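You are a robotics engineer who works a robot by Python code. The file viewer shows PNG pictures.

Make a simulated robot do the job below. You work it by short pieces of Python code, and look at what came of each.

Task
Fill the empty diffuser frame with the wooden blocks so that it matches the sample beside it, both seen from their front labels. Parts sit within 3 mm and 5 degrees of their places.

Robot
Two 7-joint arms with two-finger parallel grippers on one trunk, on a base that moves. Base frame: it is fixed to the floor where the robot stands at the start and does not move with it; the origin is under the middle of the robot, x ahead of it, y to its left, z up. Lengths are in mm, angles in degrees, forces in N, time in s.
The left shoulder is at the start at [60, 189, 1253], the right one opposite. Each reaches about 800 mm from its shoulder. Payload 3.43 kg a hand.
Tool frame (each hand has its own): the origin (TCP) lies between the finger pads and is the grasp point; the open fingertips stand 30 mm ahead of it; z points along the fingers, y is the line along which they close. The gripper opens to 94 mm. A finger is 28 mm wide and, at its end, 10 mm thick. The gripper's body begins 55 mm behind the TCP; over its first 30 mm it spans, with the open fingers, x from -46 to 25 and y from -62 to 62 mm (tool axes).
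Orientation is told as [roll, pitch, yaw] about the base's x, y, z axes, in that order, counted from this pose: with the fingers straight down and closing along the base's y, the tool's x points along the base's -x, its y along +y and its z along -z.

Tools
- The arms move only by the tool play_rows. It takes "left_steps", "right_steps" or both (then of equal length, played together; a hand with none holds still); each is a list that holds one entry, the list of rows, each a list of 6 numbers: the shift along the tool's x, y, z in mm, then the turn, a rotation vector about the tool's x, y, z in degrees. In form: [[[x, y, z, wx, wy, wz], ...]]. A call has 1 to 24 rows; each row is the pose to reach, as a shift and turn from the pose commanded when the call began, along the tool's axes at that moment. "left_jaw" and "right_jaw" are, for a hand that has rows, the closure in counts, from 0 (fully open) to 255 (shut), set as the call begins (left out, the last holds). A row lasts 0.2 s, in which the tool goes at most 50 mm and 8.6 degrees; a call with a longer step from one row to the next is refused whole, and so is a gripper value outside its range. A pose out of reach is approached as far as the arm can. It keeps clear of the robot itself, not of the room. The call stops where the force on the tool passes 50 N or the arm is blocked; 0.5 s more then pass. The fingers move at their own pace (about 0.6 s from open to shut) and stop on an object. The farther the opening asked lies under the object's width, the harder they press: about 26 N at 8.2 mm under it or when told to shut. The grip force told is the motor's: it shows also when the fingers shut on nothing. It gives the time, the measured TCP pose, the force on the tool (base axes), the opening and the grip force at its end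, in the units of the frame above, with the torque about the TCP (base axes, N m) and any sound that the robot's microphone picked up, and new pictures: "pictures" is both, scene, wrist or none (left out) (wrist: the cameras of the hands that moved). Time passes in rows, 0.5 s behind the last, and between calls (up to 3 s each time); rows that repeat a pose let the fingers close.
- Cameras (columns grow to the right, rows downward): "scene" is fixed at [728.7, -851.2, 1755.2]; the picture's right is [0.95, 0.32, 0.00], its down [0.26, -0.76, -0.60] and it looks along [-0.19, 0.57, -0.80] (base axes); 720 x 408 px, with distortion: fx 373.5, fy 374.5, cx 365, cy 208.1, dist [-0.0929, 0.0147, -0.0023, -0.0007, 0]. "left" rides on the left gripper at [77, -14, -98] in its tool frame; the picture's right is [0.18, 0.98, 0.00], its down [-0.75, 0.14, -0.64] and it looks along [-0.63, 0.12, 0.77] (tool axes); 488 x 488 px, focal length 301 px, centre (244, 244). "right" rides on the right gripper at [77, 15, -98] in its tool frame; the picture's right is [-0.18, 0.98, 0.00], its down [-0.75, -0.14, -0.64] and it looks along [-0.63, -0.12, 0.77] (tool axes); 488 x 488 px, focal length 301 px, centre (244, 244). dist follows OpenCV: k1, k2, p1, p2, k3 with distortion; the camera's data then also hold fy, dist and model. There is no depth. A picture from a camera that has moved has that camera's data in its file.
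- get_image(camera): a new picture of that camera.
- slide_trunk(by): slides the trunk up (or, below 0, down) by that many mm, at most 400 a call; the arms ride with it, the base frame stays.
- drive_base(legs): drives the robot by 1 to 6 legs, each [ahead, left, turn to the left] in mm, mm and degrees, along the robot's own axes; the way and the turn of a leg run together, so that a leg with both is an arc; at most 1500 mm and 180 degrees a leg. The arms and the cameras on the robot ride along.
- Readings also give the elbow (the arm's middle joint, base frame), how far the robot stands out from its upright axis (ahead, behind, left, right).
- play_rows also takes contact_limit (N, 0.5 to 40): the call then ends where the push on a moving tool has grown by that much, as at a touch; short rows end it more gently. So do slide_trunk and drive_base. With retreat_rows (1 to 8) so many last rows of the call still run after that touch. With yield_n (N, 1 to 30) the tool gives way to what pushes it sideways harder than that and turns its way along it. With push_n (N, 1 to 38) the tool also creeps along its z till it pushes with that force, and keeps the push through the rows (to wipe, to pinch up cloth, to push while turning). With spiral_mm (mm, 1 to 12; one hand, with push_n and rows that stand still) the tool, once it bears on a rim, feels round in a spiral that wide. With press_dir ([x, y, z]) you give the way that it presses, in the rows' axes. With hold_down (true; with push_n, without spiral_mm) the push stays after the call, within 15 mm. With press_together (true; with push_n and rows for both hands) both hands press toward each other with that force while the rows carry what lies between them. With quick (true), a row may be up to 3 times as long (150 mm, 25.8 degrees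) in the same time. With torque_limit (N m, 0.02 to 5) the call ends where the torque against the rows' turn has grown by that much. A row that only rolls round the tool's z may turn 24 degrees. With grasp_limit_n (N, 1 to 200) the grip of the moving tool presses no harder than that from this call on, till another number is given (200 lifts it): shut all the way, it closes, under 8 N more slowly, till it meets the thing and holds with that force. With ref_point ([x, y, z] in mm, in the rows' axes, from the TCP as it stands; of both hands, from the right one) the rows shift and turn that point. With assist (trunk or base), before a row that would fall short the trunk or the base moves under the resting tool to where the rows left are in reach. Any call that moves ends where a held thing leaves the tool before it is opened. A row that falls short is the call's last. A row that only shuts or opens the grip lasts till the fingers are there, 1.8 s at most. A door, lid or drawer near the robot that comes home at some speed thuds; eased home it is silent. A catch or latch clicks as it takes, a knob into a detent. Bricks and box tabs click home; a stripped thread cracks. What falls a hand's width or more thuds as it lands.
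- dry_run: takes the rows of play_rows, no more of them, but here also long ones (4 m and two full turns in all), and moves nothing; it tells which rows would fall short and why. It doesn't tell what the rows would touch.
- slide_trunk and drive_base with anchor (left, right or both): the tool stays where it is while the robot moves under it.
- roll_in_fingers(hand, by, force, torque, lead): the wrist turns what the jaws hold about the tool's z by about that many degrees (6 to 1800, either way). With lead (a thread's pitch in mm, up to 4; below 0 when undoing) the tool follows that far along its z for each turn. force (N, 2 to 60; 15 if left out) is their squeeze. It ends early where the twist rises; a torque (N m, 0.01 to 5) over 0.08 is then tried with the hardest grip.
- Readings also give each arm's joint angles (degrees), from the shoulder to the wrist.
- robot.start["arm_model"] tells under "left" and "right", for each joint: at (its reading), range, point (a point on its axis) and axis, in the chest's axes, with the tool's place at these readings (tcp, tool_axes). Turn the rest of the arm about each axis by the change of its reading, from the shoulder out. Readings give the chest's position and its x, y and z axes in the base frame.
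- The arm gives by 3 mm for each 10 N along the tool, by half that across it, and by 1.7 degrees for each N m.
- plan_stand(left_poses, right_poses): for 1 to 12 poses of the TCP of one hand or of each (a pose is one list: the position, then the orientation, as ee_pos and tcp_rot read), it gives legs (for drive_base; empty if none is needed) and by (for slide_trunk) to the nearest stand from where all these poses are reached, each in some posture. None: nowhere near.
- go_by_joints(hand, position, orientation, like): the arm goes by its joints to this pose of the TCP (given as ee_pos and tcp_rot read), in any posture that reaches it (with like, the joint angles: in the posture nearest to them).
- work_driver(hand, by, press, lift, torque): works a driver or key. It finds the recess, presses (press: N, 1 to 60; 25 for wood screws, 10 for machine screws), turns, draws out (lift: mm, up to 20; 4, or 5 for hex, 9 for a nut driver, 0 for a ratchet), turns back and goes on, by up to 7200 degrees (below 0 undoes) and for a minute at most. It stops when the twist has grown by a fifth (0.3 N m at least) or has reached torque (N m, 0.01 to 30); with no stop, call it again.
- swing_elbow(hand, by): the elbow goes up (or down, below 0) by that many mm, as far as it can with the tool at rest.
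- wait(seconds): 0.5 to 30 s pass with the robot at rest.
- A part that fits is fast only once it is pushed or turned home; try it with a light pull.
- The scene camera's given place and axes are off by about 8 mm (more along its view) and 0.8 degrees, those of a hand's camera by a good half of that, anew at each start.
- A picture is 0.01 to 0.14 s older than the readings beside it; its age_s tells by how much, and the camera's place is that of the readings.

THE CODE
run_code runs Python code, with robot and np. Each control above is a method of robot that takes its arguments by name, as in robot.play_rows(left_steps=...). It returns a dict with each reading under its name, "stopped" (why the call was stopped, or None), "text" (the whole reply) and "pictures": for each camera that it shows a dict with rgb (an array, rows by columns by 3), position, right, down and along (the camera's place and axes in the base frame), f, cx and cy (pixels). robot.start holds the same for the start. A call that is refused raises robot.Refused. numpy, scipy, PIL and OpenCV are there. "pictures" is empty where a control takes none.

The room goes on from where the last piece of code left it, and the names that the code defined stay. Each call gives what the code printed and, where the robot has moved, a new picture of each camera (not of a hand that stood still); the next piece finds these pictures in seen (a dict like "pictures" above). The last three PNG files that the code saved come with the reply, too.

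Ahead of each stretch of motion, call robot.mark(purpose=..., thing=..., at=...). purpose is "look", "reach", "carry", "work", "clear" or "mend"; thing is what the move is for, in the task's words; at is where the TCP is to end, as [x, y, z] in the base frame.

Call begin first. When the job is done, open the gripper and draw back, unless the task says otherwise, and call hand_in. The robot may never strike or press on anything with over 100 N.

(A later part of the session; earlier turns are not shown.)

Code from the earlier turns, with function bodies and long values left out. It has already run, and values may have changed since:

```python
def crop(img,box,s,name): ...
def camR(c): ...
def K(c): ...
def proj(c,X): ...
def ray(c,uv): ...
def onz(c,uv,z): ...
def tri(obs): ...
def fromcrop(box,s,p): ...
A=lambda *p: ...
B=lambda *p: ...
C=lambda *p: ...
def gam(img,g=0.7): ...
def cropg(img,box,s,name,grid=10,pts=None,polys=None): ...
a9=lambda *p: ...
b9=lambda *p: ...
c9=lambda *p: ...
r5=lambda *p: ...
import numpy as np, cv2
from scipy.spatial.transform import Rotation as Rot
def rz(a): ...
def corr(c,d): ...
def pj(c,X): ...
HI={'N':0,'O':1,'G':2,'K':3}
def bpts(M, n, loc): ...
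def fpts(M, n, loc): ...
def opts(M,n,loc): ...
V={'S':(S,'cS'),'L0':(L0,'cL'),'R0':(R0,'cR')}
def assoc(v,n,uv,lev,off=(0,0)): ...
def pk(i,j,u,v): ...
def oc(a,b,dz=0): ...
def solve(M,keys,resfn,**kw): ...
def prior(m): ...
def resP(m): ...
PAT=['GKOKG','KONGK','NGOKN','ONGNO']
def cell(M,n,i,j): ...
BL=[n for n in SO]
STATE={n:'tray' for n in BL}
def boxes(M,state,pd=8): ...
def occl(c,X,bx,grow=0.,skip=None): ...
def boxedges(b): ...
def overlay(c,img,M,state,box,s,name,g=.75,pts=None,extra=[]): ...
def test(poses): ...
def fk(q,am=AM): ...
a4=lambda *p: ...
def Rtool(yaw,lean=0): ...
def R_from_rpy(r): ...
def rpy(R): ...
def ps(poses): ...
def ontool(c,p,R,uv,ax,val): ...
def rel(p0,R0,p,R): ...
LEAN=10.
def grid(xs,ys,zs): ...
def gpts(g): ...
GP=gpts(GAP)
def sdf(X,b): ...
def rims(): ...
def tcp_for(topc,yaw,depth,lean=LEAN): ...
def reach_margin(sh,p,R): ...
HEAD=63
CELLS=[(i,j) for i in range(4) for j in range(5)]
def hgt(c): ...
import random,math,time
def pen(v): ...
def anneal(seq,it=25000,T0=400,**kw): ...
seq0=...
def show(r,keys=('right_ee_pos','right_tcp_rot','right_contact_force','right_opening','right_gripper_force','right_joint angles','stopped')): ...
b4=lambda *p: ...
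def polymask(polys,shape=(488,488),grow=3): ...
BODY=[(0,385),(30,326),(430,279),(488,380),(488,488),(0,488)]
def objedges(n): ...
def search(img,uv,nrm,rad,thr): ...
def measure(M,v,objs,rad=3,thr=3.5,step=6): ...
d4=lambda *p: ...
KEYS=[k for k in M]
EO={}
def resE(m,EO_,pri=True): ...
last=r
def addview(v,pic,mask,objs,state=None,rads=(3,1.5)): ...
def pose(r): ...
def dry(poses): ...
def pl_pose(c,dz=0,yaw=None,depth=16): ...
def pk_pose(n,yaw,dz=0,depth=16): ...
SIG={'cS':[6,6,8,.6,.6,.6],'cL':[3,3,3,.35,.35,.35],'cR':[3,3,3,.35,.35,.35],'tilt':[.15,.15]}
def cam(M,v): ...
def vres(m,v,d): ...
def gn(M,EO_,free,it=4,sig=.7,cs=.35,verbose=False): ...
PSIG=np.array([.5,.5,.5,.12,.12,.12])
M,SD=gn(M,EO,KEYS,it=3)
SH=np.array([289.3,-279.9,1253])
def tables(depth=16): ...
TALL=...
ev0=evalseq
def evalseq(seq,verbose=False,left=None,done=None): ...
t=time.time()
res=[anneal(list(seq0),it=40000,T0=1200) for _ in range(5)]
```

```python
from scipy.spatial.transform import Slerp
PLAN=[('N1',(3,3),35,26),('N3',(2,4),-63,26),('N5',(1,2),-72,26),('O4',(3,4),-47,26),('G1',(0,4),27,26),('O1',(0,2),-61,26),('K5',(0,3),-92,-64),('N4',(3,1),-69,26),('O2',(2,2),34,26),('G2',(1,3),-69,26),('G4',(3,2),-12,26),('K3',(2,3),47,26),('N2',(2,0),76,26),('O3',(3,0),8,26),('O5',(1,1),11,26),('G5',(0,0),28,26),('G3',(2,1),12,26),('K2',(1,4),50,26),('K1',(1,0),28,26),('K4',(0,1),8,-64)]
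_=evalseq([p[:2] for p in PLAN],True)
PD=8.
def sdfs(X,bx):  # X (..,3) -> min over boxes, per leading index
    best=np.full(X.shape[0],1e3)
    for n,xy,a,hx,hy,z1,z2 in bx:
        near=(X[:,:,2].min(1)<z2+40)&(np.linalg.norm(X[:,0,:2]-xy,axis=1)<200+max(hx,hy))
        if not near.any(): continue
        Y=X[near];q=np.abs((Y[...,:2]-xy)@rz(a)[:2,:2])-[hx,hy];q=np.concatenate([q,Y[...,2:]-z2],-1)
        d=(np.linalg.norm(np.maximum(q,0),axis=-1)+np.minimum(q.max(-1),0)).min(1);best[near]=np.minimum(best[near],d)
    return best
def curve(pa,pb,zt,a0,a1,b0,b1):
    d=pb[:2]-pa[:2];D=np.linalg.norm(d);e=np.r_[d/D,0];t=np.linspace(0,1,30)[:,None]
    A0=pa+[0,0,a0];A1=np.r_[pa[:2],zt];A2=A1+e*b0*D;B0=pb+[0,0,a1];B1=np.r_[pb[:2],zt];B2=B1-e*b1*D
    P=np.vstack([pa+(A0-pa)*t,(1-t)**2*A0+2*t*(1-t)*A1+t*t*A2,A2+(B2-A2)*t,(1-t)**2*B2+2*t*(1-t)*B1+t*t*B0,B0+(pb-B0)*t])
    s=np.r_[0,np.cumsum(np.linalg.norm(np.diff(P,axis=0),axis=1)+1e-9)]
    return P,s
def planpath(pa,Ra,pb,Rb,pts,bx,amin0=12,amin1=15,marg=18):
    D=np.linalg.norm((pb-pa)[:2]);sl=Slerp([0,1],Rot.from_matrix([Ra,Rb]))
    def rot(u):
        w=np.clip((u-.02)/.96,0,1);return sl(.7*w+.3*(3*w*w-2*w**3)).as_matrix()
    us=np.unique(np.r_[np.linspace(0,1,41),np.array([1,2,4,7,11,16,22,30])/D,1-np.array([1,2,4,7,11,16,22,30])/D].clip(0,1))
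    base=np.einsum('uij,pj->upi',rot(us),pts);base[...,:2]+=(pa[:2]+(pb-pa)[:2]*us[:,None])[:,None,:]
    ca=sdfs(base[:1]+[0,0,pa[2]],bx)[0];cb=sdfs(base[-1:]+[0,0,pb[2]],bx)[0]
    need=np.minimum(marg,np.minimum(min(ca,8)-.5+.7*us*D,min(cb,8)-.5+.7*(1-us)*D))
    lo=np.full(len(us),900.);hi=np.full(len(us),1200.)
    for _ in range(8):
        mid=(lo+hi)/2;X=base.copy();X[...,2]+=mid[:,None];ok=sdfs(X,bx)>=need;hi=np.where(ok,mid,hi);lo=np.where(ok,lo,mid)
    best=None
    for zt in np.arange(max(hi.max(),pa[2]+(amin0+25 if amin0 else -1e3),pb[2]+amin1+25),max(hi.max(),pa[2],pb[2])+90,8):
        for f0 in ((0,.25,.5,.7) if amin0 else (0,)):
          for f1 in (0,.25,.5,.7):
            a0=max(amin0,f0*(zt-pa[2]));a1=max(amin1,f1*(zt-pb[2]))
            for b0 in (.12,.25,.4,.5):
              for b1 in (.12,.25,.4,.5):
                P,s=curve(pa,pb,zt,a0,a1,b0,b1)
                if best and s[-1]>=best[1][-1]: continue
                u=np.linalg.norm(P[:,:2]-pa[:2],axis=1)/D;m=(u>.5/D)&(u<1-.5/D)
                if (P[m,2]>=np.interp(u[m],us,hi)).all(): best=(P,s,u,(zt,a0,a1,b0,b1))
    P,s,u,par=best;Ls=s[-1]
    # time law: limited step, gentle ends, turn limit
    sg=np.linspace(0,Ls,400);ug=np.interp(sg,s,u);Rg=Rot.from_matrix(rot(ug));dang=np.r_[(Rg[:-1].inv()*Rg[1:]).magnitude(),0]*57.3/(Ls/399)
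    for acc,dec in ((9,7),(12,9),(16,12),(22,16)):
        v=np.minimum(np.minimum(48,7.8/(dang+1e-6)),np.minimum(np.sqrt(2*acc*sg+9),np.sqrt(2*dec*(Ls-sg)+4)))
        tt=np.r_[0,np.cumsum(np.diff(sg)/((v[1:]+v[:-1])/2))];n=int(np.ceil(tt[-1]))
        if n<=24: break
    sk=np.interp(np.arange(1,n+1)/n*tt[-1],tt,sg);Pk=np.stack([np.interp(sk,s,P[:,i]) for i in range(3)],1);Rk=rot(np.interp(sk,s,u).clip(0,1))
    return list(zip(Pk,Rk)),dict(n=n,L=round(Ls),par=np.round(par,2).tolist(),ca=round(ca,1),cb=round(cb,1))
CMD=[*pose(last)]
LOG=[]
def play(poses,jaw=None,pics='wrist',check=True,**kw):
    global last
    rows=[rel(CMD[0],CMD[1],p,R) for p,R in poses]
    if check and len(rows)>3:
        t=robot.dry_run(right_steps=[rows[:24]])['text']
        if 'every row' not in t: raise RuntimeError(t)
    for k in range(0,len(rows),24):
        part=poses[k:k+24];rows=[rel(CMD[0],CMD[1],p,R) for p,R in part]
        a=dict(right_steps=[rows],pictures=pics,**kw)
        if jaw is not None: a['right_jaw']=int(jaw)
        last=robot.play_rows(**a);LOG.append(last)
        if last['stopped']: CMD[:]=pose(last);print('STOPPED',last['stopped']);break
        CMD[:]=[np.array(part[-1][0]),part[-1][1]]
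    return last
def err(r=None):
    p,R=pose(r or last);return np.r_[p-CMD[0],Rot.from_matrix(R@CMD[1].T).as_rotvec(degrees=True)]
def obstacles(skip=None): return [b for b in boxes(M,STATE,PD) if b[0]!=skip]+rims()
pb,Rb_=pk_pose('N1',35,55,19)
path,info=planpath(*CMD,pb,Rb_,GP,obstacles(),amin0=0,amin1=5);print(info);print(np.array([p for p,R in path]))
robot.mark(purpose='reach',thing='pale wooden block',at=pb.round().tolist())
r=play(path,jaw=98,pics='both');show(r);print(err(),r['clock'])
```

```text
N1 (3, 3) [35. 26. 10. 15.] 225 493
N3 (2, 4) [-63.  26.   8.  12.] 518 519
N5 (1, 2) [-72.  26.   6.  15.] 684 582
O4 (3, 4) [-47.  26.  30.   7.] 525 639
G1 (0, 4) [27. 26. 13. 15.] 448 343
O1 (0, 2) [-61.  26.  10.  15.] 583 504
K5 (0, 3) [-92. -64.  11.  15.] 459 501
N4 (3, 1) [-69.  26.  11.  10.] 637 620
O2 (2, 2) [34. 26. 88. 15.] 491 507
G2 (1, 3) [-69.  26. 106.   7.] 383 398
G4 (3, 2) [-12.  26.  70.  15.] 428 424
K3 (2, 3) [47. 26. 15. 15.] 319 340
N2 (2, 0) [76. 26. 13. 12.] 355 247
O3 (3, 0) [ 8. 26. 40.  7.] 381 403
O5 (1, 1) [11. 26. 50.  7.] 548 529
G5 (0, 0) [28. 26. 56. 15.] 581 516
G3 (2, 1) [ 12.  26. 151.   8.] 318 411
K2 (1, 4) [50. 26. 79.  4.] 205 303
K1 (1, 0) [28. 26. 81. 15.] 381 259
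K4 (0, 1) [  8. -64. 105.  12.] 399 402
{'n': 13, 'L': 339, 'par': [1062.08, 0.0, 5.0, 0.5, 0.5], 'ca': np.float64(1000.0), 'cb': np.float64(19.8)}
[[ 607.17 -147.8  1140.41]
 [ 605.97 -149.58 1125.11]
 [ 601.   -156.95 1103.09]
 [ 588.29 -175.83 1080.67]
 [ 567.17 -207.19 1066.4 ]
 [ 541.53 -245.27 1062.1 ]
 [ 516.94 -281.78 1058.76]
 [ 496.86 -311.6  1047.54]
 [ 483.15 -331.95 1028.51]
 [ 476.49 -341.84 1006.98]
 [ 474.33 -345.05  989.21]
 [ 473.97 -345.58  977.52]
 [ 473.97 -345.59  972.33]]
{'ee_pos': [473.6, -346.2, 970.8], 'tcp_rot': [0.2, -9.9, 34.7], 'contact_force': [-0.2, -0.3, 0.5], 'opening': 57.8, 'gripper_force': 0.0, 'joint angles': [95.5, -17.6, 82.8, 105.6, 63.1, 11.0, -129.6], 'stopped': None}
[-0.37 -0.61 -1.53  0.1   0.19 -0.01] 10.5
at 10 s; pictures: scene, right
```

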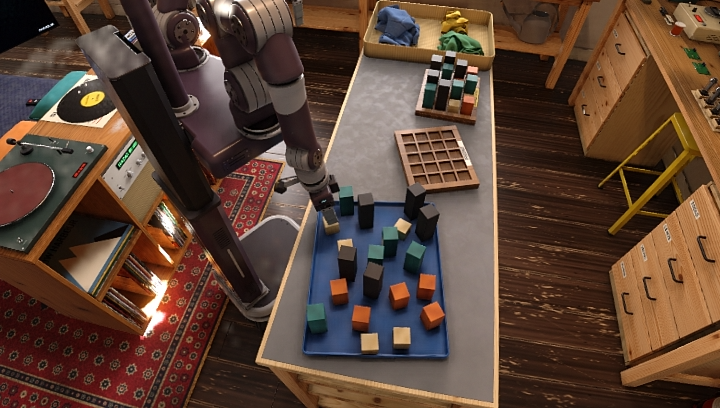

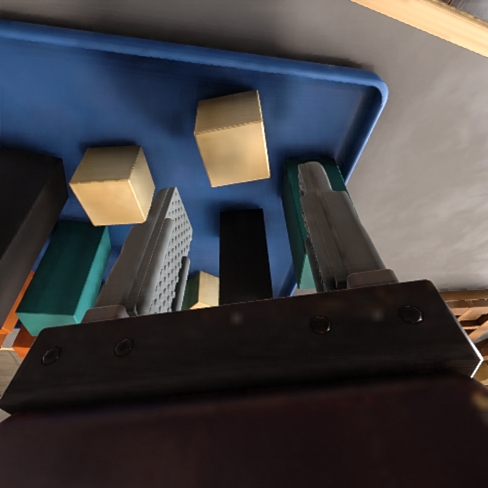

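```python
M58=polymask([BODY,[(80,322),(86,310),(100,305),(133,228),(144,222),(157,191),(176,187),(193,231),(188,262),(181,312)],[(298,163),(318,161),(332,191),(346,191),(384,268),(396,271),(400,285),(316,294),(303,235)]])
pic=last['pictures']['right'];V['R3']=(pic,'cR')
overlay(cam(M,'R3'),pic['rgb'],M,STATE,(0,40,420,360),3,'a.png')
addview('R3',pic,M58,BL,rads=(5,))
M,SD=gn(M,EO,KEYS,it=5,cs=1.)
EO['R3']=measure(M,'R3',BL,2)
M,SD=gn(M,EO,KEYS,it=4,verbose=True)
for k in KEYS[:9]+['N1','N3','pR3']: print(k,M[k],SD[k])
overlay(cam(M,'R3'),pic['rgb'],M,STATE,(0,40,420,360),3,'b.png',pts=np.vstack([x[1] for x in EO['R3'].values()]))
pp,RR=pose(last)
print(ontool(corr(pic,M['cR']),pp,RR,[(176,187),(192,231)],1,-28.9),ontool(corr(pic,M['cR']),pp,RR,[(298,164)],1,28.9))
```

```text
{'S': (510, 0.12), 'L0': (129, 0.09), 'R0': (172, 0.14), 'R1': (420, 0.1), 'R2': (429, 0.1), 'R3': (191, 0.14)}
w [37.34] [0.15]
z0 [867.15] [2.16]
H [ 39.18  63.85  88.72 112.99] [0.33 0.6  0.45 0.5 ]
cS [ 8.79  9.63 -0.35  0.84 -0.65 -0.53] [3.27 2.73 4.15 0.12 0.15 0.17]
cL [ 1.34 -1.86  2.01 -0.01 -0.32 -0.17] [1.81 1.95 1.79 0.2  0.2  0.18]
cR [ 3.43  1.09 -3.61  0.   -0.36 -0.24] [1.42 1.67 1.69 0.09 0.14 0.14]
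F [696.79   1.97  26.24] [1.73 1.57 0.18]
SM [683.7  338.02   3.84] [2.22 2.1  0.31]
fd [ 45.79  38.63 888.18 106.98 130.48] [0.17 0.17 2.19 0.42 0.5 ]
N1 [ 476.26 -343.59   34.65] [1.24 1.5  0.47]
N3 [ 541.38 -405.16   26.88] [1.46 1.76 0.47]
pR3 [-0.03  0.09  0.09  0.02  0.01  0.04] [0.41 0.46 0.43 0.1  0.09 0.09]
[[ 10.4  -28.9   33.97]
 [-17.82 -28.9   33.29]] [[30.44 28.9  -4.19]]
at 10 s; pictures: a.png, b.png
```

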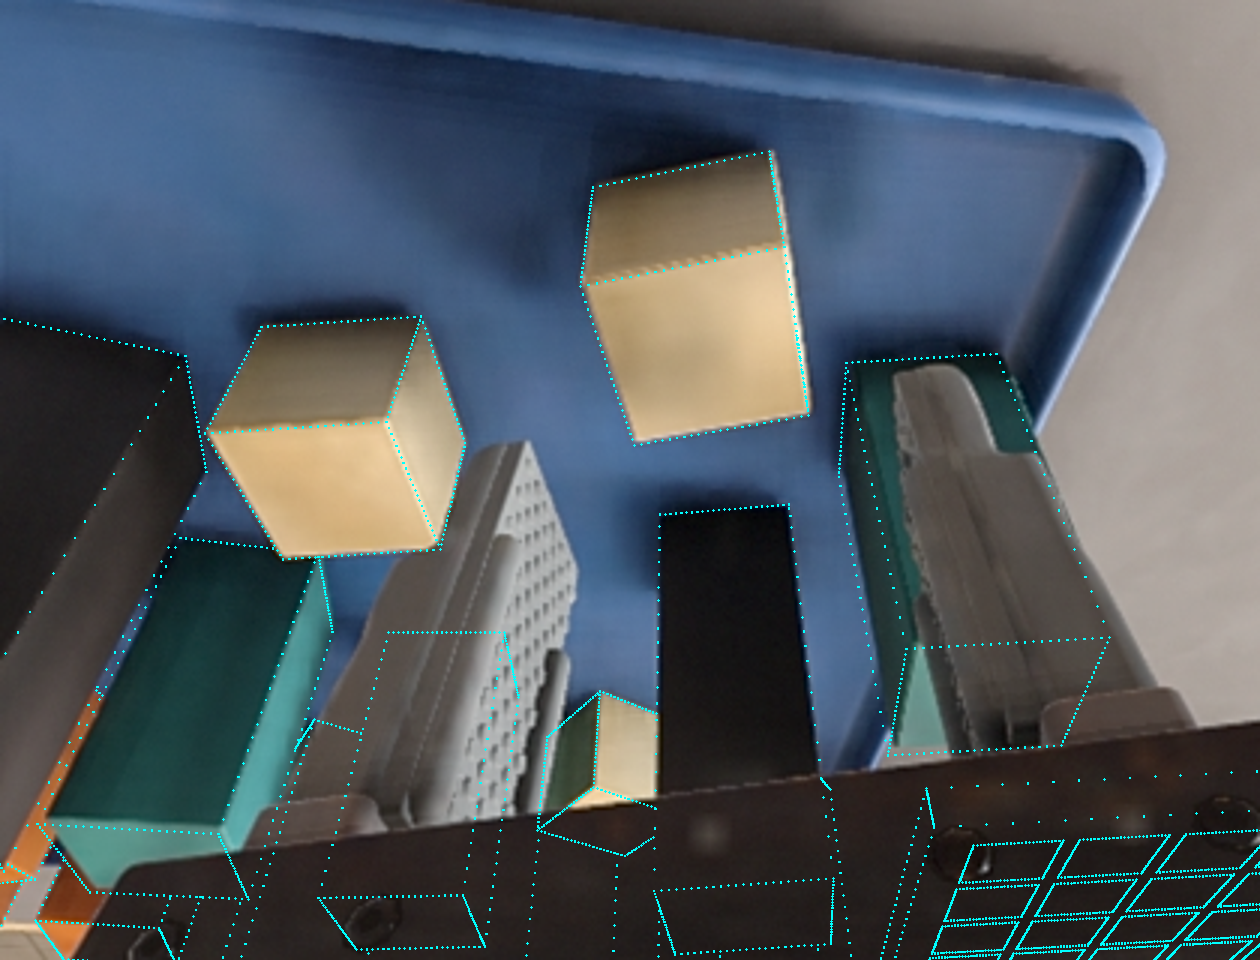

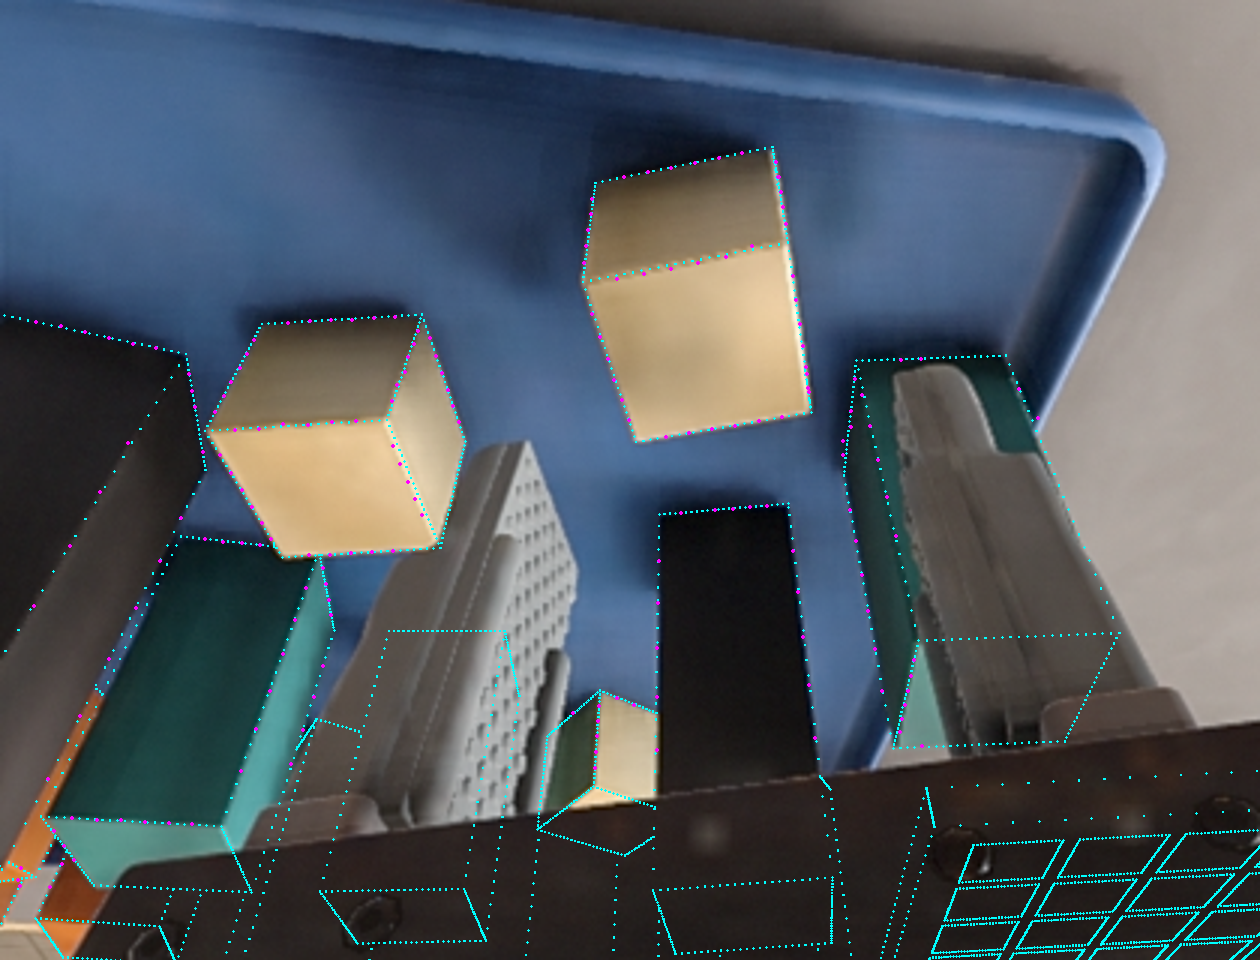

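```python
def line(pb,Rb,fr):
    sl=Slerp([0,1],Rot.from_matrix([CMD[1],Rb]));return [(CMD[0]+(pb-CMD[0])*f,sl(min(1,f*1.5)).as_matrix()) for f in fr]
pb,Rb_=pk_pose('N1',35,0,18);e=err()
robot.mark(purpose='reach',thing='pale wooden block',at=pb.round().tolist())
r=play(line(pb-e[:3]*.7,Rb_,[.12,.38,.68,.9,1]));show(r);print(err(),pose(r)[0]-pb,r['clock'])
pic4=r['pictures']['right']
r=play([tuple(CMD)],jaw=255);show(r);print(err(),r['clock'])
pic5=r['pictures']['right']
overlay(corr(pic4,M['cR']),pic4['rgb'],M,STATE,(100,80,420,340),3,'a.png')
overlay(corr(pic5,M['cR']),pic5['rgb'],M,STATE,(100,80,420,340),4,'b.png')
```

```text
{'ee_pos': [471.0, -346.3, 916.5], 'tcp_rot': [0.3, -9.9, 34.7], 'contact_force': [-0.1, 1.0, -0.2], 'opening': 57.8, 'gripper_force': 0.1, 'joint angles': [95.4, -12.3, 96.8, 90.0, 82.1, 9.9, -148.7], 'stopped': None}
[-2.53 -1.08 -2.44  0.19  0.25  0.11] [-2.28 -0.65 -1.37] 11.7
{'ee_pos': [471.0, -346.9, 917.5], 'tcp_rot': [0.2, -9.9, 34.8], 'contact_force': [0.2, 0.2, -0.2], 'opening': 36.9, 'gripper_force': 25.8, 'joint angles': [95.4, -12.4, 96.7, 90.1, 81.9, 9.9, -148.6], 'stopped': None}
[-2.53 -1.68 -1.44  0.1   0.19  0.19] 12.7
at 13 s; pictures: scene, right, a.png, b.png
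```

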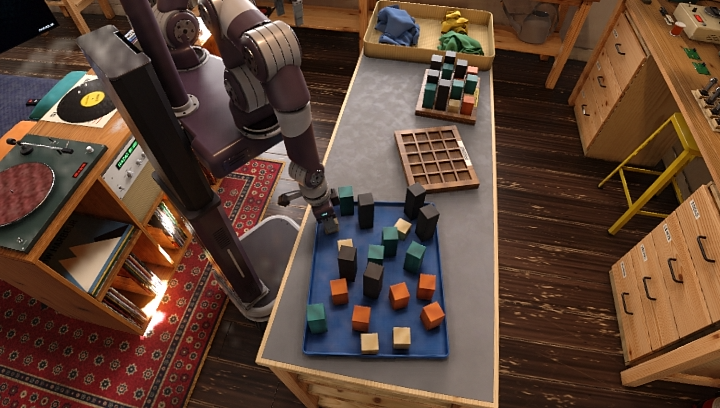

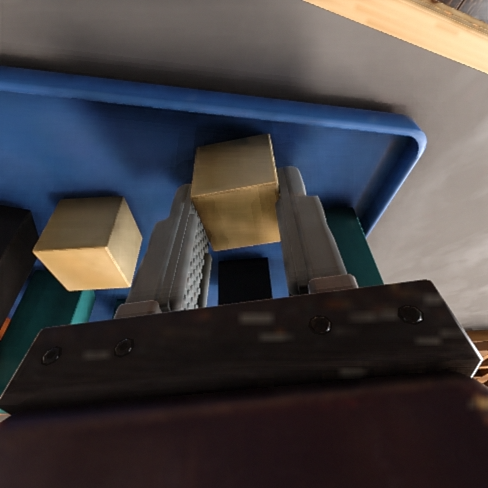

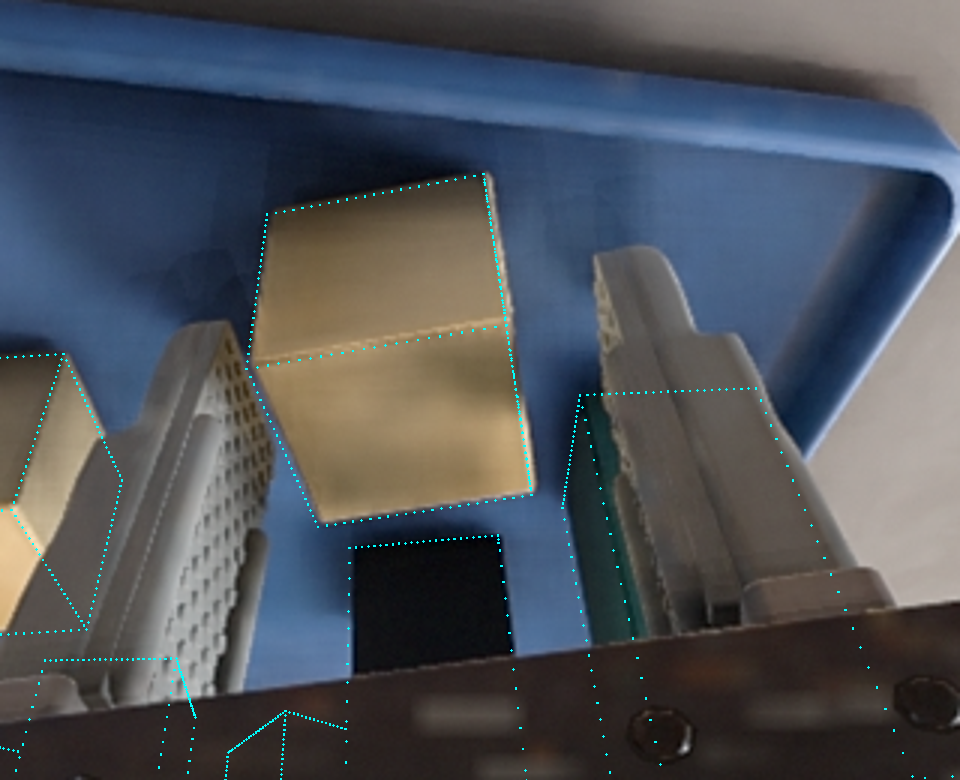

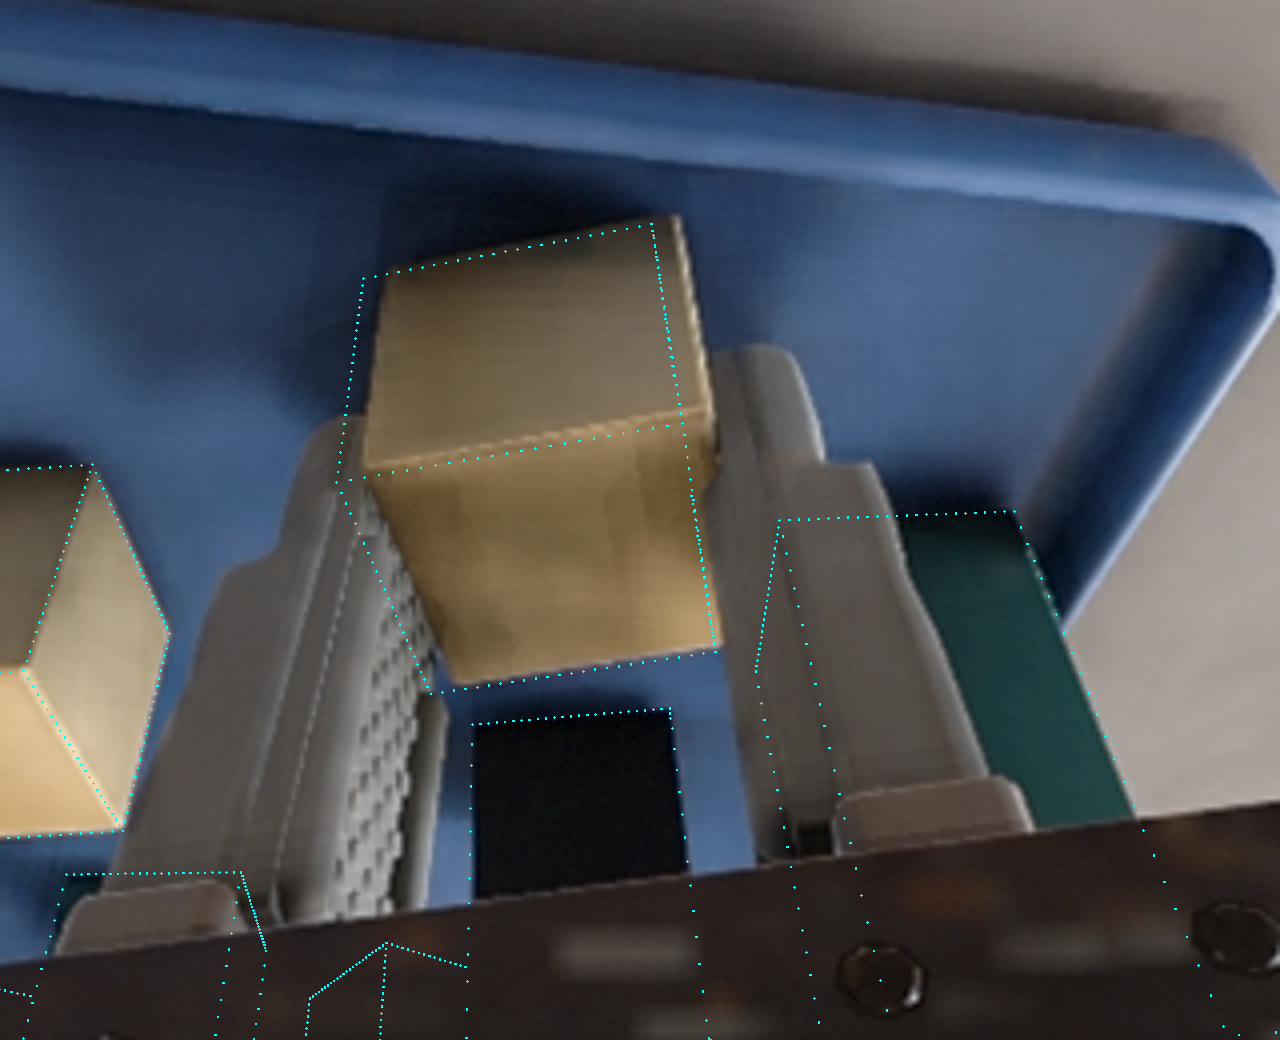

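```python
def camtool(r):
    p,R=pose(r);c=r['pictures']['right'];return np.vstack([(c['position']-p)@R,camR(c)@R])
CT=np.mean([camtool(r) for r in LOG+[robot.start]],0);print(CT.round(4).tolist())
CT0=dict(position=CT[0],right=CT[1],down=CT[2],along=CT[3],f=300.6,cx=244.,cy=244.)
def toolpose(pic):
    c=corr(pic,np.zeros(6));c0=corr(CT0,np.zeros(6));R=camR(c).T@camR(c0);return c['position']-R@CT[0],R
M37=polymask([BODY,[(112,320),(118,304),(128,300),(155,223),(168,217),(177,186),(191,183),(193,202),(213,256),(208,310)],[(279,168),(298,166),(307,195),(319,196),(346,273),(357,277),(360,292),(288,298),(280,240),(277,203)]],grow=2)
RB0=Rtool(0,LEAN).T   # block axes in the tool frame
def hand_pts(h,col,loc):
    # h: top centre xyz in tool frame, rotvec (deg, block axes)
    q=(np.atleast_2d(loc)-[0,0,1])*[M['w'][0],M['w'][0],hgt(col)]
    return q@(RB0@Rot.from_rotvec(h[3:],degrees=True).as_matrix()).T+h[:3]
HE=[((-.5,-.5,0),(-.5,.5,0)),((-.5,-.5,1),(-.5,.5,1)),((.5,-.5,1),(.5,.5,1)),((-.5,-.5,0),(-.5,-.5,1)),((-.5,.5,0),(-.5,.5,1))]
def hand_fit(pic,col,h0,sig,rads=(6,3,1.5),vis=None,h=None):
    c=corr(CT0,M['cR']);img=pic['rgb'].astype(float);h=np.array(h0 if h is None else h,float)
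    for rad in rads:
        rows=[]
        for k,(a,b) in enumerate(HE):
            a,b=np.array(a),np.array(b);loc=a+(b-a)*np.linspace(.1,.9,14)[:,None];X=hand_pts(h,col,loc);uv=pj(c,X)
            d=uv[-1]-uv[0];d/=np.linalg.norm(d);nr=np.array([-d[1],d[0]]);ok=(uv[:,1]>6)&~M37[uv[:,1].round().astype(int).clip(0,487),uv[:,0].round().astype(int)]
            if vis is not None: ok&=vis(X)
            if not ok.any(): continue
            o=search(img,uv[ok],nr,rad,1.5)
            rows+=[(l,p+oo*nr,nr,.4 if k==1 else 1.) for l,p,oo in zip(loc[ok],uv[ok],o) if np.isfinite(oo)]
        loc,uv,nr,wt=[np.array(x) for x in zip(*rows)]
        for _ in range(5):
            f=lambda x:((pj(c,hand_pts(x,col,loc))-uv)*nr).sum(1);r0=f(h);J=np.stack([(f(h+np.eye(6)[i]*.01)-r0)/.01 for i in range(6)],1)
            w=wt/(1+(r0/(rad*.3))**2)/.7**2;h=h-np.linalg.solve(J.T@(J*w[:,None])+np.diag(1/np.array(sig)**2),J.T@(w*r0)+(h-h0)/np.array(sig)**2)
    return h,uv,(len(r0),round(float(np.median(np.abs(r0))),2))
def hand_show(pic,col,h,uv,name,box=(150,60,340,270),s=5):
    c=corr(CT0,M['cR']);cropg(gam(pic['rgb']),box,s,name,pts=uv,polys=[pj(c,hand_pts(h,col,np.array(e))) for e in HE])
def hand_prior(pic,n):
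    p,R=toolpose(pic);t=(np.r_[M[n][:2],M['z0'][0]+hgt(n[0])]-p)@R
    up=RB0.T@(R.T@[0,0,1.]);return np.r_[t,0,np.degrees(up[0]),0]
h0=hand_prior(pic5,'N1');print(h0);h0[1]+=2.5
h,uv,st=hand_fit(pic5,'N',h0,[2,2,2,.5,.5,.5]);print(h,st)
hand_show(pic5,'N',h,uv,'a.png')
```

```text
[[76.8019, 14.4911, -98.5239], [-0.1841, 0.9829, 0.0006], [-0.7537, -0.1407, -0.6419], [-0.6309, -0.1186, 0.7668]]
[-3.37 -0.33 12.34  0.   -0.1   0.  ]
[-1.68  2.97 11.69 -0.04 -1.08 -0.04] (65, 0.21)
at 13 s; pictures: a.png
```

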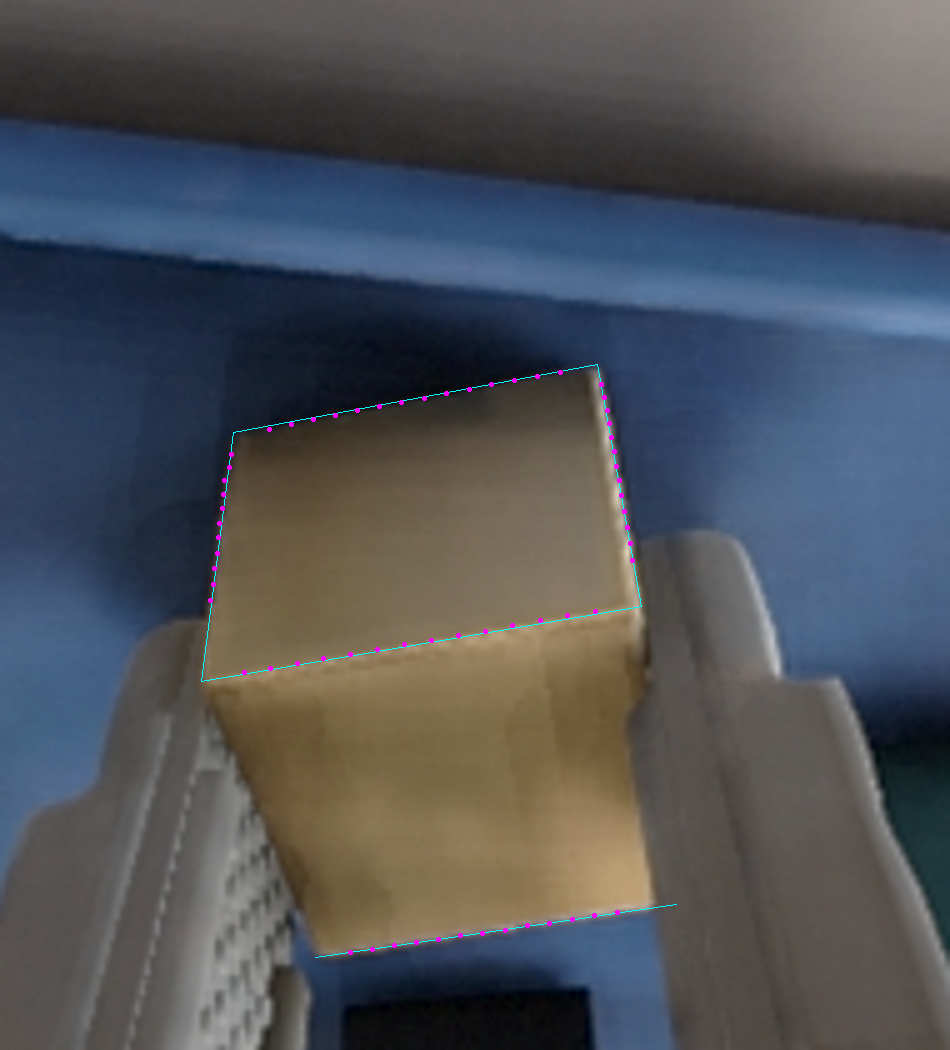

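```python
CH=.8
def HEf(col):
    a=CH/M['w'][0];b=CH/hgt(col)
    return [((-.5,-.5,b),(-.5,.5,b)),((-.5,-.5,1-b),(-.5,.5,1-b)),((.5-a,-.5,1),(.5-a,.5,1)),((-.5+a,-.5,0),(-.5+a,-.5,1)),((-.5+a,.5,0),(-.5+a,.5,1))]
c_=corr(CT0,M['cR']);PC=(hand_pts(h,'N',[[-.5,0,.5]])[0]-c_['position'])@camR(c_).T
def ycon(cr):
    c=corr(CT0,cr);return (c['position']+PC@camR(c))[1]
import inspect
def gn(M,EO_,free,it=4,sig=.7,cs=.35,verbose=False):
    M={k:np.array(x,float) for k,x in M.items()}
    for v in EO_:
        if v!='S' and 'p'+v not in M: M['p'+v]=np.zeros(6)
    keys=list(free)+['p'+v for v in EO_ if v!='S'];off={};N=0
    for k in keys: off[k]=N;N+=len(M[k])
    M0={k:M[k].copy() for k in keys}
    for _ in range(it):
        Hh=np.zeros((N,N));g=np.zeros(N);stats={}
        for v,d in EO_.items():
            if not d: continue
            r0=vres(M,v,d);J=np.zeros((len(r0),N));own=np.concatenate([[n]*len(o[0]) for n,o in d.items()])
            for k in ['w','z0','H','fd',V[v][1],'p'+v]:
                if k in off:
                    for i in range(len(M[k])):
                        m=dict(M);m[k]=M[k].copy();m[k][i]+=.01;J[:,off[k]+i]=(vres(m,v,d)-r0)/.01
            ob=[n for n in d if n in off]
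            for i in range(3 if ob else 0):
                m=dict(M)
                for n in ob: m[n]=M[n].copy();m[n][i]+=.01
                dd=(vres(m,v,d)-r0)/.01
                for n in ob: J[own==n,off[n]+i]=dd[own==n]
            w=1/(1+(r0/cs)**2)/sig**2;Hh+=J.T@(J*w[:,None]);g+=J.T@(w*r0);stats[v]=(len(r0),round(float(np.median(np.abs(r0))),2))
        if 'cR' in off:
            y0=ycon(M['cR']);j=np.array([(ycon(M['cR']+np.eye(6)[i]*.01)-y0)/.01 for i in range(6)]);sl=slice(off['cR'],off['cR']+6)
            Hh[sl,sl]+=np.outer(j,j)/.2**2;g[sl]+=j*y0/.2**2
        for k in keys:
            sl=slice(off[k],off[k]+len(M[k]))
            if k in SIG: s=np.array(SIG[k]);mu=0
            elif k[0]=='p': s=PSIG;mu=0
            else: s=np.full(len(M[k]),30.);mu=M0[k]
            Hh[sl,sl]+=np.diag(1/s**2);g[sl]+=(M[k]-mu)/s**2
        dx=-np.linalg.solve(Hh,g)
        for k in keys: M[k]=M[k]+dx[off[k]:off[k]+len(M[k])]
    sd=np.sqrt(np.diag(np.linalg.inv(Hh)));SD={k:sd[off[k]:off[k]+len(M[k])] for k in keys}
    if verbose: print(stats)
    return M,SD
addview('R4',pic4,M58,BL,rads=(3,))
M,SD=gn(M,EO,KEYS,it=5,verbose=True)
for k in KEYS[:9]+['N1']+[k for k in M if k[0]=='p']: print(k,M[k],SD[k])
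HE=HEf('N');h0=hand_prior(pic5,'N1');print(h0);h0[1]=0
h,uv,st=hand_fit(pic5,'N',h0,[2,1,1,.3,.3,.3]);print(h,st)
```

```text
{'S': (510, 0.12), 'L0': (129, 0.09), 'R0': (172, 0.15), 'R1': (420, 0.09), 'R2': (429, 0.1), 'R3': (191, 0.14), 'R4': (117, 0.16)}
w [37.57] [0.11]
z0 [865.95] [1.96]
H [ 39.28  64.08  89.05 113.29] [0.21 0.57 0.35 0.4 ]
cS [ 8.78 11.1  -6.09  0.91 -0.7  -0.59] [3.26 2.5  2.84 0.11 0.15 0.17]
cL [ 0.83 -0.82  3.11  0.02 -0.3  -0.2 ] [1.74 1.86 1.73 0.2  0.2  0.17]
cR [ 0.52  1.02 -3.57  0.02 -0.33 -0.28] [0.33 1.64 1.65 0.09 0.14 0.13]
F [699.63   0.84  26.19] [0.97 1.43 0.18]
SM [686.8  338.17   3.78] [1.63 1.95 0.3 ]
fd [ 45.96  38.78 886.8  107.4  130.98] [0.13 0.14 2.   0.34 0.39]
N1 [ 477.47 -346.     34.74] [1.04 0.85 0.35]
pL0 [ 0.02 -0.02  0.09  0.   -0.03 -0.02] [0.5  0.5  0.5  0.12 0.12 0.11]
pR0 [ 0.16  0.04  0.12  0.04 -0.03 -0.03] [0.46 0.46 0.46 0.08 0.09 0.08]
pR1 [ 0.42  0.42  0.1   0.07 -0.16  0.03] [0.42 0.41 0.35 0.08 0.08 0.08]
pR2 [-0.11 -0.42 -0.61 -0.11  0.08 -0.11] [0.42 0.42 0.35 0.08 0.08 0.08]
pR3 [ 0.18 -0.18 -0.07 -0.02 -0.01  0.02] [0.36 0.38 0.36 0.09 0.08 0.08]
pR4 [-0.29  0.11  0.32  0.02  0.03  0.05] [0.35 0.39 0.36 0.1  0.09 0.08]
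[-2.82 -3.01 13.35  0.   -0.1   0.  ]
[-1.03  0.02 10.8  -0.03 -0.29  0.06] (63, 0.15)
at 13 s; pictures: none, as the robot has not moved
```

```python
def hand_pts(h,col,loc):
    w=M['w'][0]+.5;q=(np.atleast_2d(loc)-[0,0,1])*[w,w,hgt(col)+.3]
    return q@(RB0@Rot.from_rotvec(h[3:],degrees=True).as_matrix()).T+h[:3]
h,uv,st=hand_fit(pic5,'N',h0,[2,1,1,.3,.3,.3]);print(h,st)
def held_cloud(h,col): return hand_pts(h,col,grid(np.linspace(-.5,.5,4),np.linspace(-.5,.5,4),[0,.25,.5,.75]))
def place_tcp(h,col,c,yaw,dz,F=None):
    # TCP pose that puts the held block's bottom centre dz over the frame top at cell c
    m=M if F is None else dict(M,F=F);yaw=m['F'][2]+90*np.round((yaw-m['F'][2])/90)
    R=rz(yaw)@(RB0@Rot.from_rotvec(h[3:],degrees=True).as_matrix()).T
    return cell(m,'F',*c)+[0,0,dz]-R@hand_pts(h,col,[[0,0,0]])[0],R
GP37=gpts(38)
n,c,y1,y2=PLAN[0];STATE[n]='hand'
pb,Rb_=place_tcp(h,'N',c,y2,9)
e=err();path,info=planpath(*CMD,pb,Rb_,np.vstack([GP37,held_cloud(h,'N')]),obstacles(),amin0=15,amin1=12);print(info);print(np.array([p for p,R in path]))
robot.mark(purpose='carry',thing='pale wooden block',at=(pb-[0,0,17]).round().tolist())
r=play(path,pics='both');show(r);print(err(),r['clock'])
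pic6=r['pictures']['right']
overlay(corr(pic6,M['cR']),pic6['rgb'],M,STATE,(40,0,460,320),3,'a.png')
```

```text
[-1.9  -0.14 12.04 -0.03 -0.26  0.11] (63, 0.1)
{'n': 20, 'L': 650, 'par': [1048.83, 64.94, 12.0, 0.12, 0.5], 'ca': np.float64(10.0), 'cb': np.float64(9.0)}
[[ 473.53 -345.22  925.89]
 [ 473.53 -345.22  940.96]
 [ 473.53 -345.22  964.18]
 [ 473.82 -344.77  995.53]
 [ 481.15 -333.22 1031.93]
 [ 503.01 -298.78 1048.74]
 [ 527.48 -260.22 1048.83]
 [ 551.96 -221.66 1048.83]
 [ 576.43 -183.09 1048.83]
 [ 600.91 -144.53 1048.83]
 [ 625.38 -105.97 1048.26]
 [ 649.81  -67.47 1045.74]
 [ 674.11  -29.19 1040.37]
 [ 696.65    6.32 1031.18]
 [ 715.     35.23 1017.97]
 [ 728.24   56.09 1000.43]
 [ 735.41   67.4   980.62]
 [ 737.53   70.73  963.41]
 [ 737.64   70.91  952.01]
 [ 737.64   70.91  946.93]]
{'ee_pos': [735.0, 70.9, 945.4], 'tcp_rot': [0.0, -9.6, 26.0], 'contact_force': [0.0, -0.1, -0.7], 'opening': 36.9, 'gripper_force': 25.9, 'joint angles': [25.7, 79.0, -16.1, 72.5, -3.6, 34.4, 14.0], 'stopped': None}
[-2.64 -0.01 -1.53 -0.08  0.11 -0.08] 17.5
at 17 s; pictures: scene, right, a.png
```

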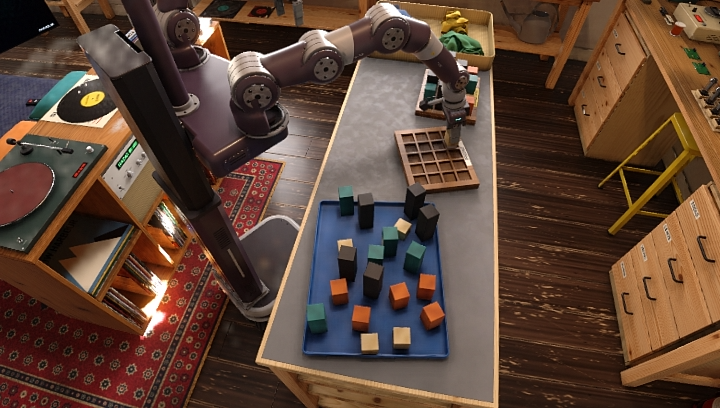

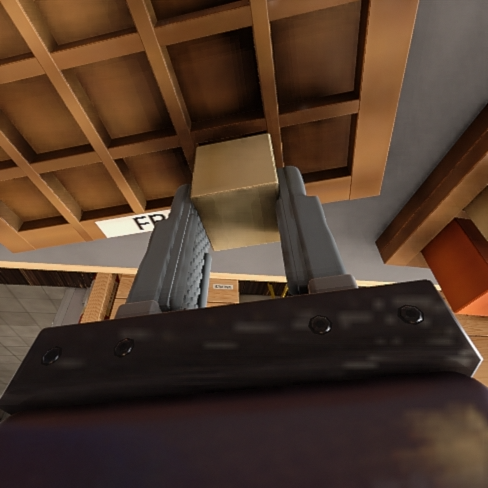

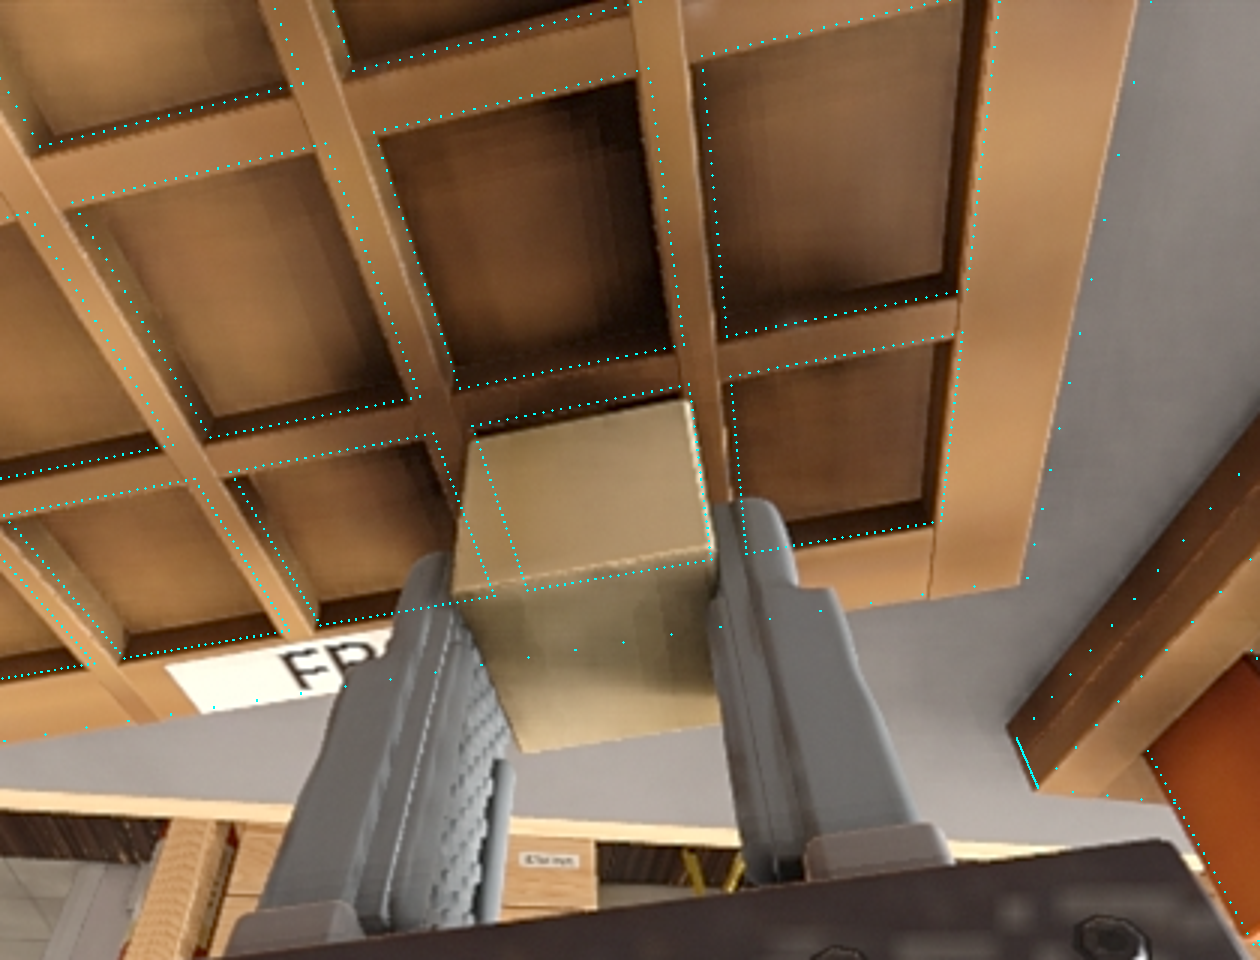

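```python
def heldmask(h,col):
    uv=pj(corr(CT0,M['cR']),hand_pts(h,col,grid([-.5,.5],[-.5,.5],[0,1])));hull=cv2.convexHull(uv.round().astype(np.int32)).reshape(-1,2)
    return M37|polymask([hull],grow=4)
def camtoolpose(c):
    c0=corr(CT0,M['cR']);R=camR(c).T@camR(c0);return c['position']-R@c0['position'],R
addview('R6',pic6,heldmask(h,'N'),['F'],rads=(5,))
M,SD=gn(M,EO,KEYS,it=4,cs=1.5)
EO['R6']=measure(M,'R6',['F'],2)
M,SD=gn(M,EO,KEYS,it=4,verbose=True)
for k in KEYS[:9]+[k for k in M if k[0]=='p']: print(k,M[k],SD[k])
h5,uv,st=hand_fit(pic5,'N',h,[2,1,1,.3,.3,.3]);print(h5,st)
h,uv,st=hand_fit(pic6,'N',h5,[1,1,1,.3,.3,.3],rads=(3,1.5));print(h,st)
def offset(v,h,col,c):
    p,R=camtoolpose(cam(M,v));X=hand_pts(h,col,[[0,0,0],[0,0,1],[1,0,0]])@R.T+p;RF=rz(M['F'][2])
    d=(X[0]-cell(M,'F',*c))@RF;up=(X[1]-X[0])@RF;ex=(X[2]-X[0])@RF
    return d,np.degrees(up[:2]/up[2]),(np.degrees(np.arctan2(ex[1],ex[0]))+45)%90-45
print(offset('R6',h,'N',c))
p,R=camtoolpose(cam(M,'R6'));ex=[tuple(hand_pts(h,'N',np.array(e))@R.T+p) for e in HE]
overlay(cam(M,'R6'),pic6['rgb'],M,STATE,(90,0,420,260),4,'a.png',pts=np.vstack([EO['R6']['F'][1],uv]),extra=ex)
```

```text
{'S': (510, 0.11), 'L0': (129, 0.11), 'R0': (172, 0.15), 'R1': (420, 0.11), 'R2': (429, 0.12), 'R3': (191, 0.14), 'R4': (117, 0.15), 'R6': (190, 0.15)}
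w [37.56] [0.09]
z0 [865.8] [1.96]
H [ 39.21  64.02  88.98 113.24] [0.2  0.56 0.32 0.39]
cS [ 6.79 11.92 -6.39  0.9  -0.75 -0.71] [2.62 2.45 2.39 0.11 0.14 0.11]
cL [-0.3  -0.68  3.38  0.04 -0.22 -0.28] [1.45 1.81 1.68 0.2  0.19 0.15]
cR [ 0.56 -0.07 -4.1   0.04 -0.19 -0.39] [0.31 1.51 1.44 0.07 0.08 0.08]
F [699.55  -0.82  26.05] [0.77 0.67 0.1 ]
SM [687.43 336.22   3.66] [1.14 1.04 0.27]
fd [ 45.89  38.96 887.03 107.29 130.84] [0.08 0.09 1.97 0.22 0.27]
pL0 [-0.01 -0.02  0.09  0.   -0.03 -0.03] [0.49 0.5  0.5  0.12 0.11 0.11]
pR0 [ 0.14  0.02  0.11  0.04 -0.04 -0.04] [0.46 0.45 0.45 0.08 0.09 0.08]
pR1 [ 0.4   0.41  0.12  0.06 -0.17  0.04] [0.42 0.4  0.34 0.07 0.08 0.07]
pR2 [-0.17 -0.44 -0.68 -0.12  0.07 -0.1 ] [0.42 0.39 0.34 0.07 0.08 0.07]
pR3 [ 0.2  -0.09 -0.11 -0.01  0.    0.03] [0.36 0.38 0.35 0.09 0.08 0.08]
pR4 [-0.33  0.23  0.33  0.03  0.04  0.07] [0.35 0.37 0.35 0.1  0.09 0.08]
pR6 [ 0.14 -0.18  0.08 -0.01  0.03 -0.06] [0.46 0.41 0.45 0.09 0.09 0.07]
[-0.59 -0.13 12.08 -0.   -0.36  0.16] (63, 0.09)
[-0.63 -0.1  12.21  0.02 -0.24  0.27] (61, 0.21)
(array([-3.22,  1.74,  7.11]), array([0.23, 0.02]), np.float64(0.3007573398390946))
at 17 s; pictures: a.png
```

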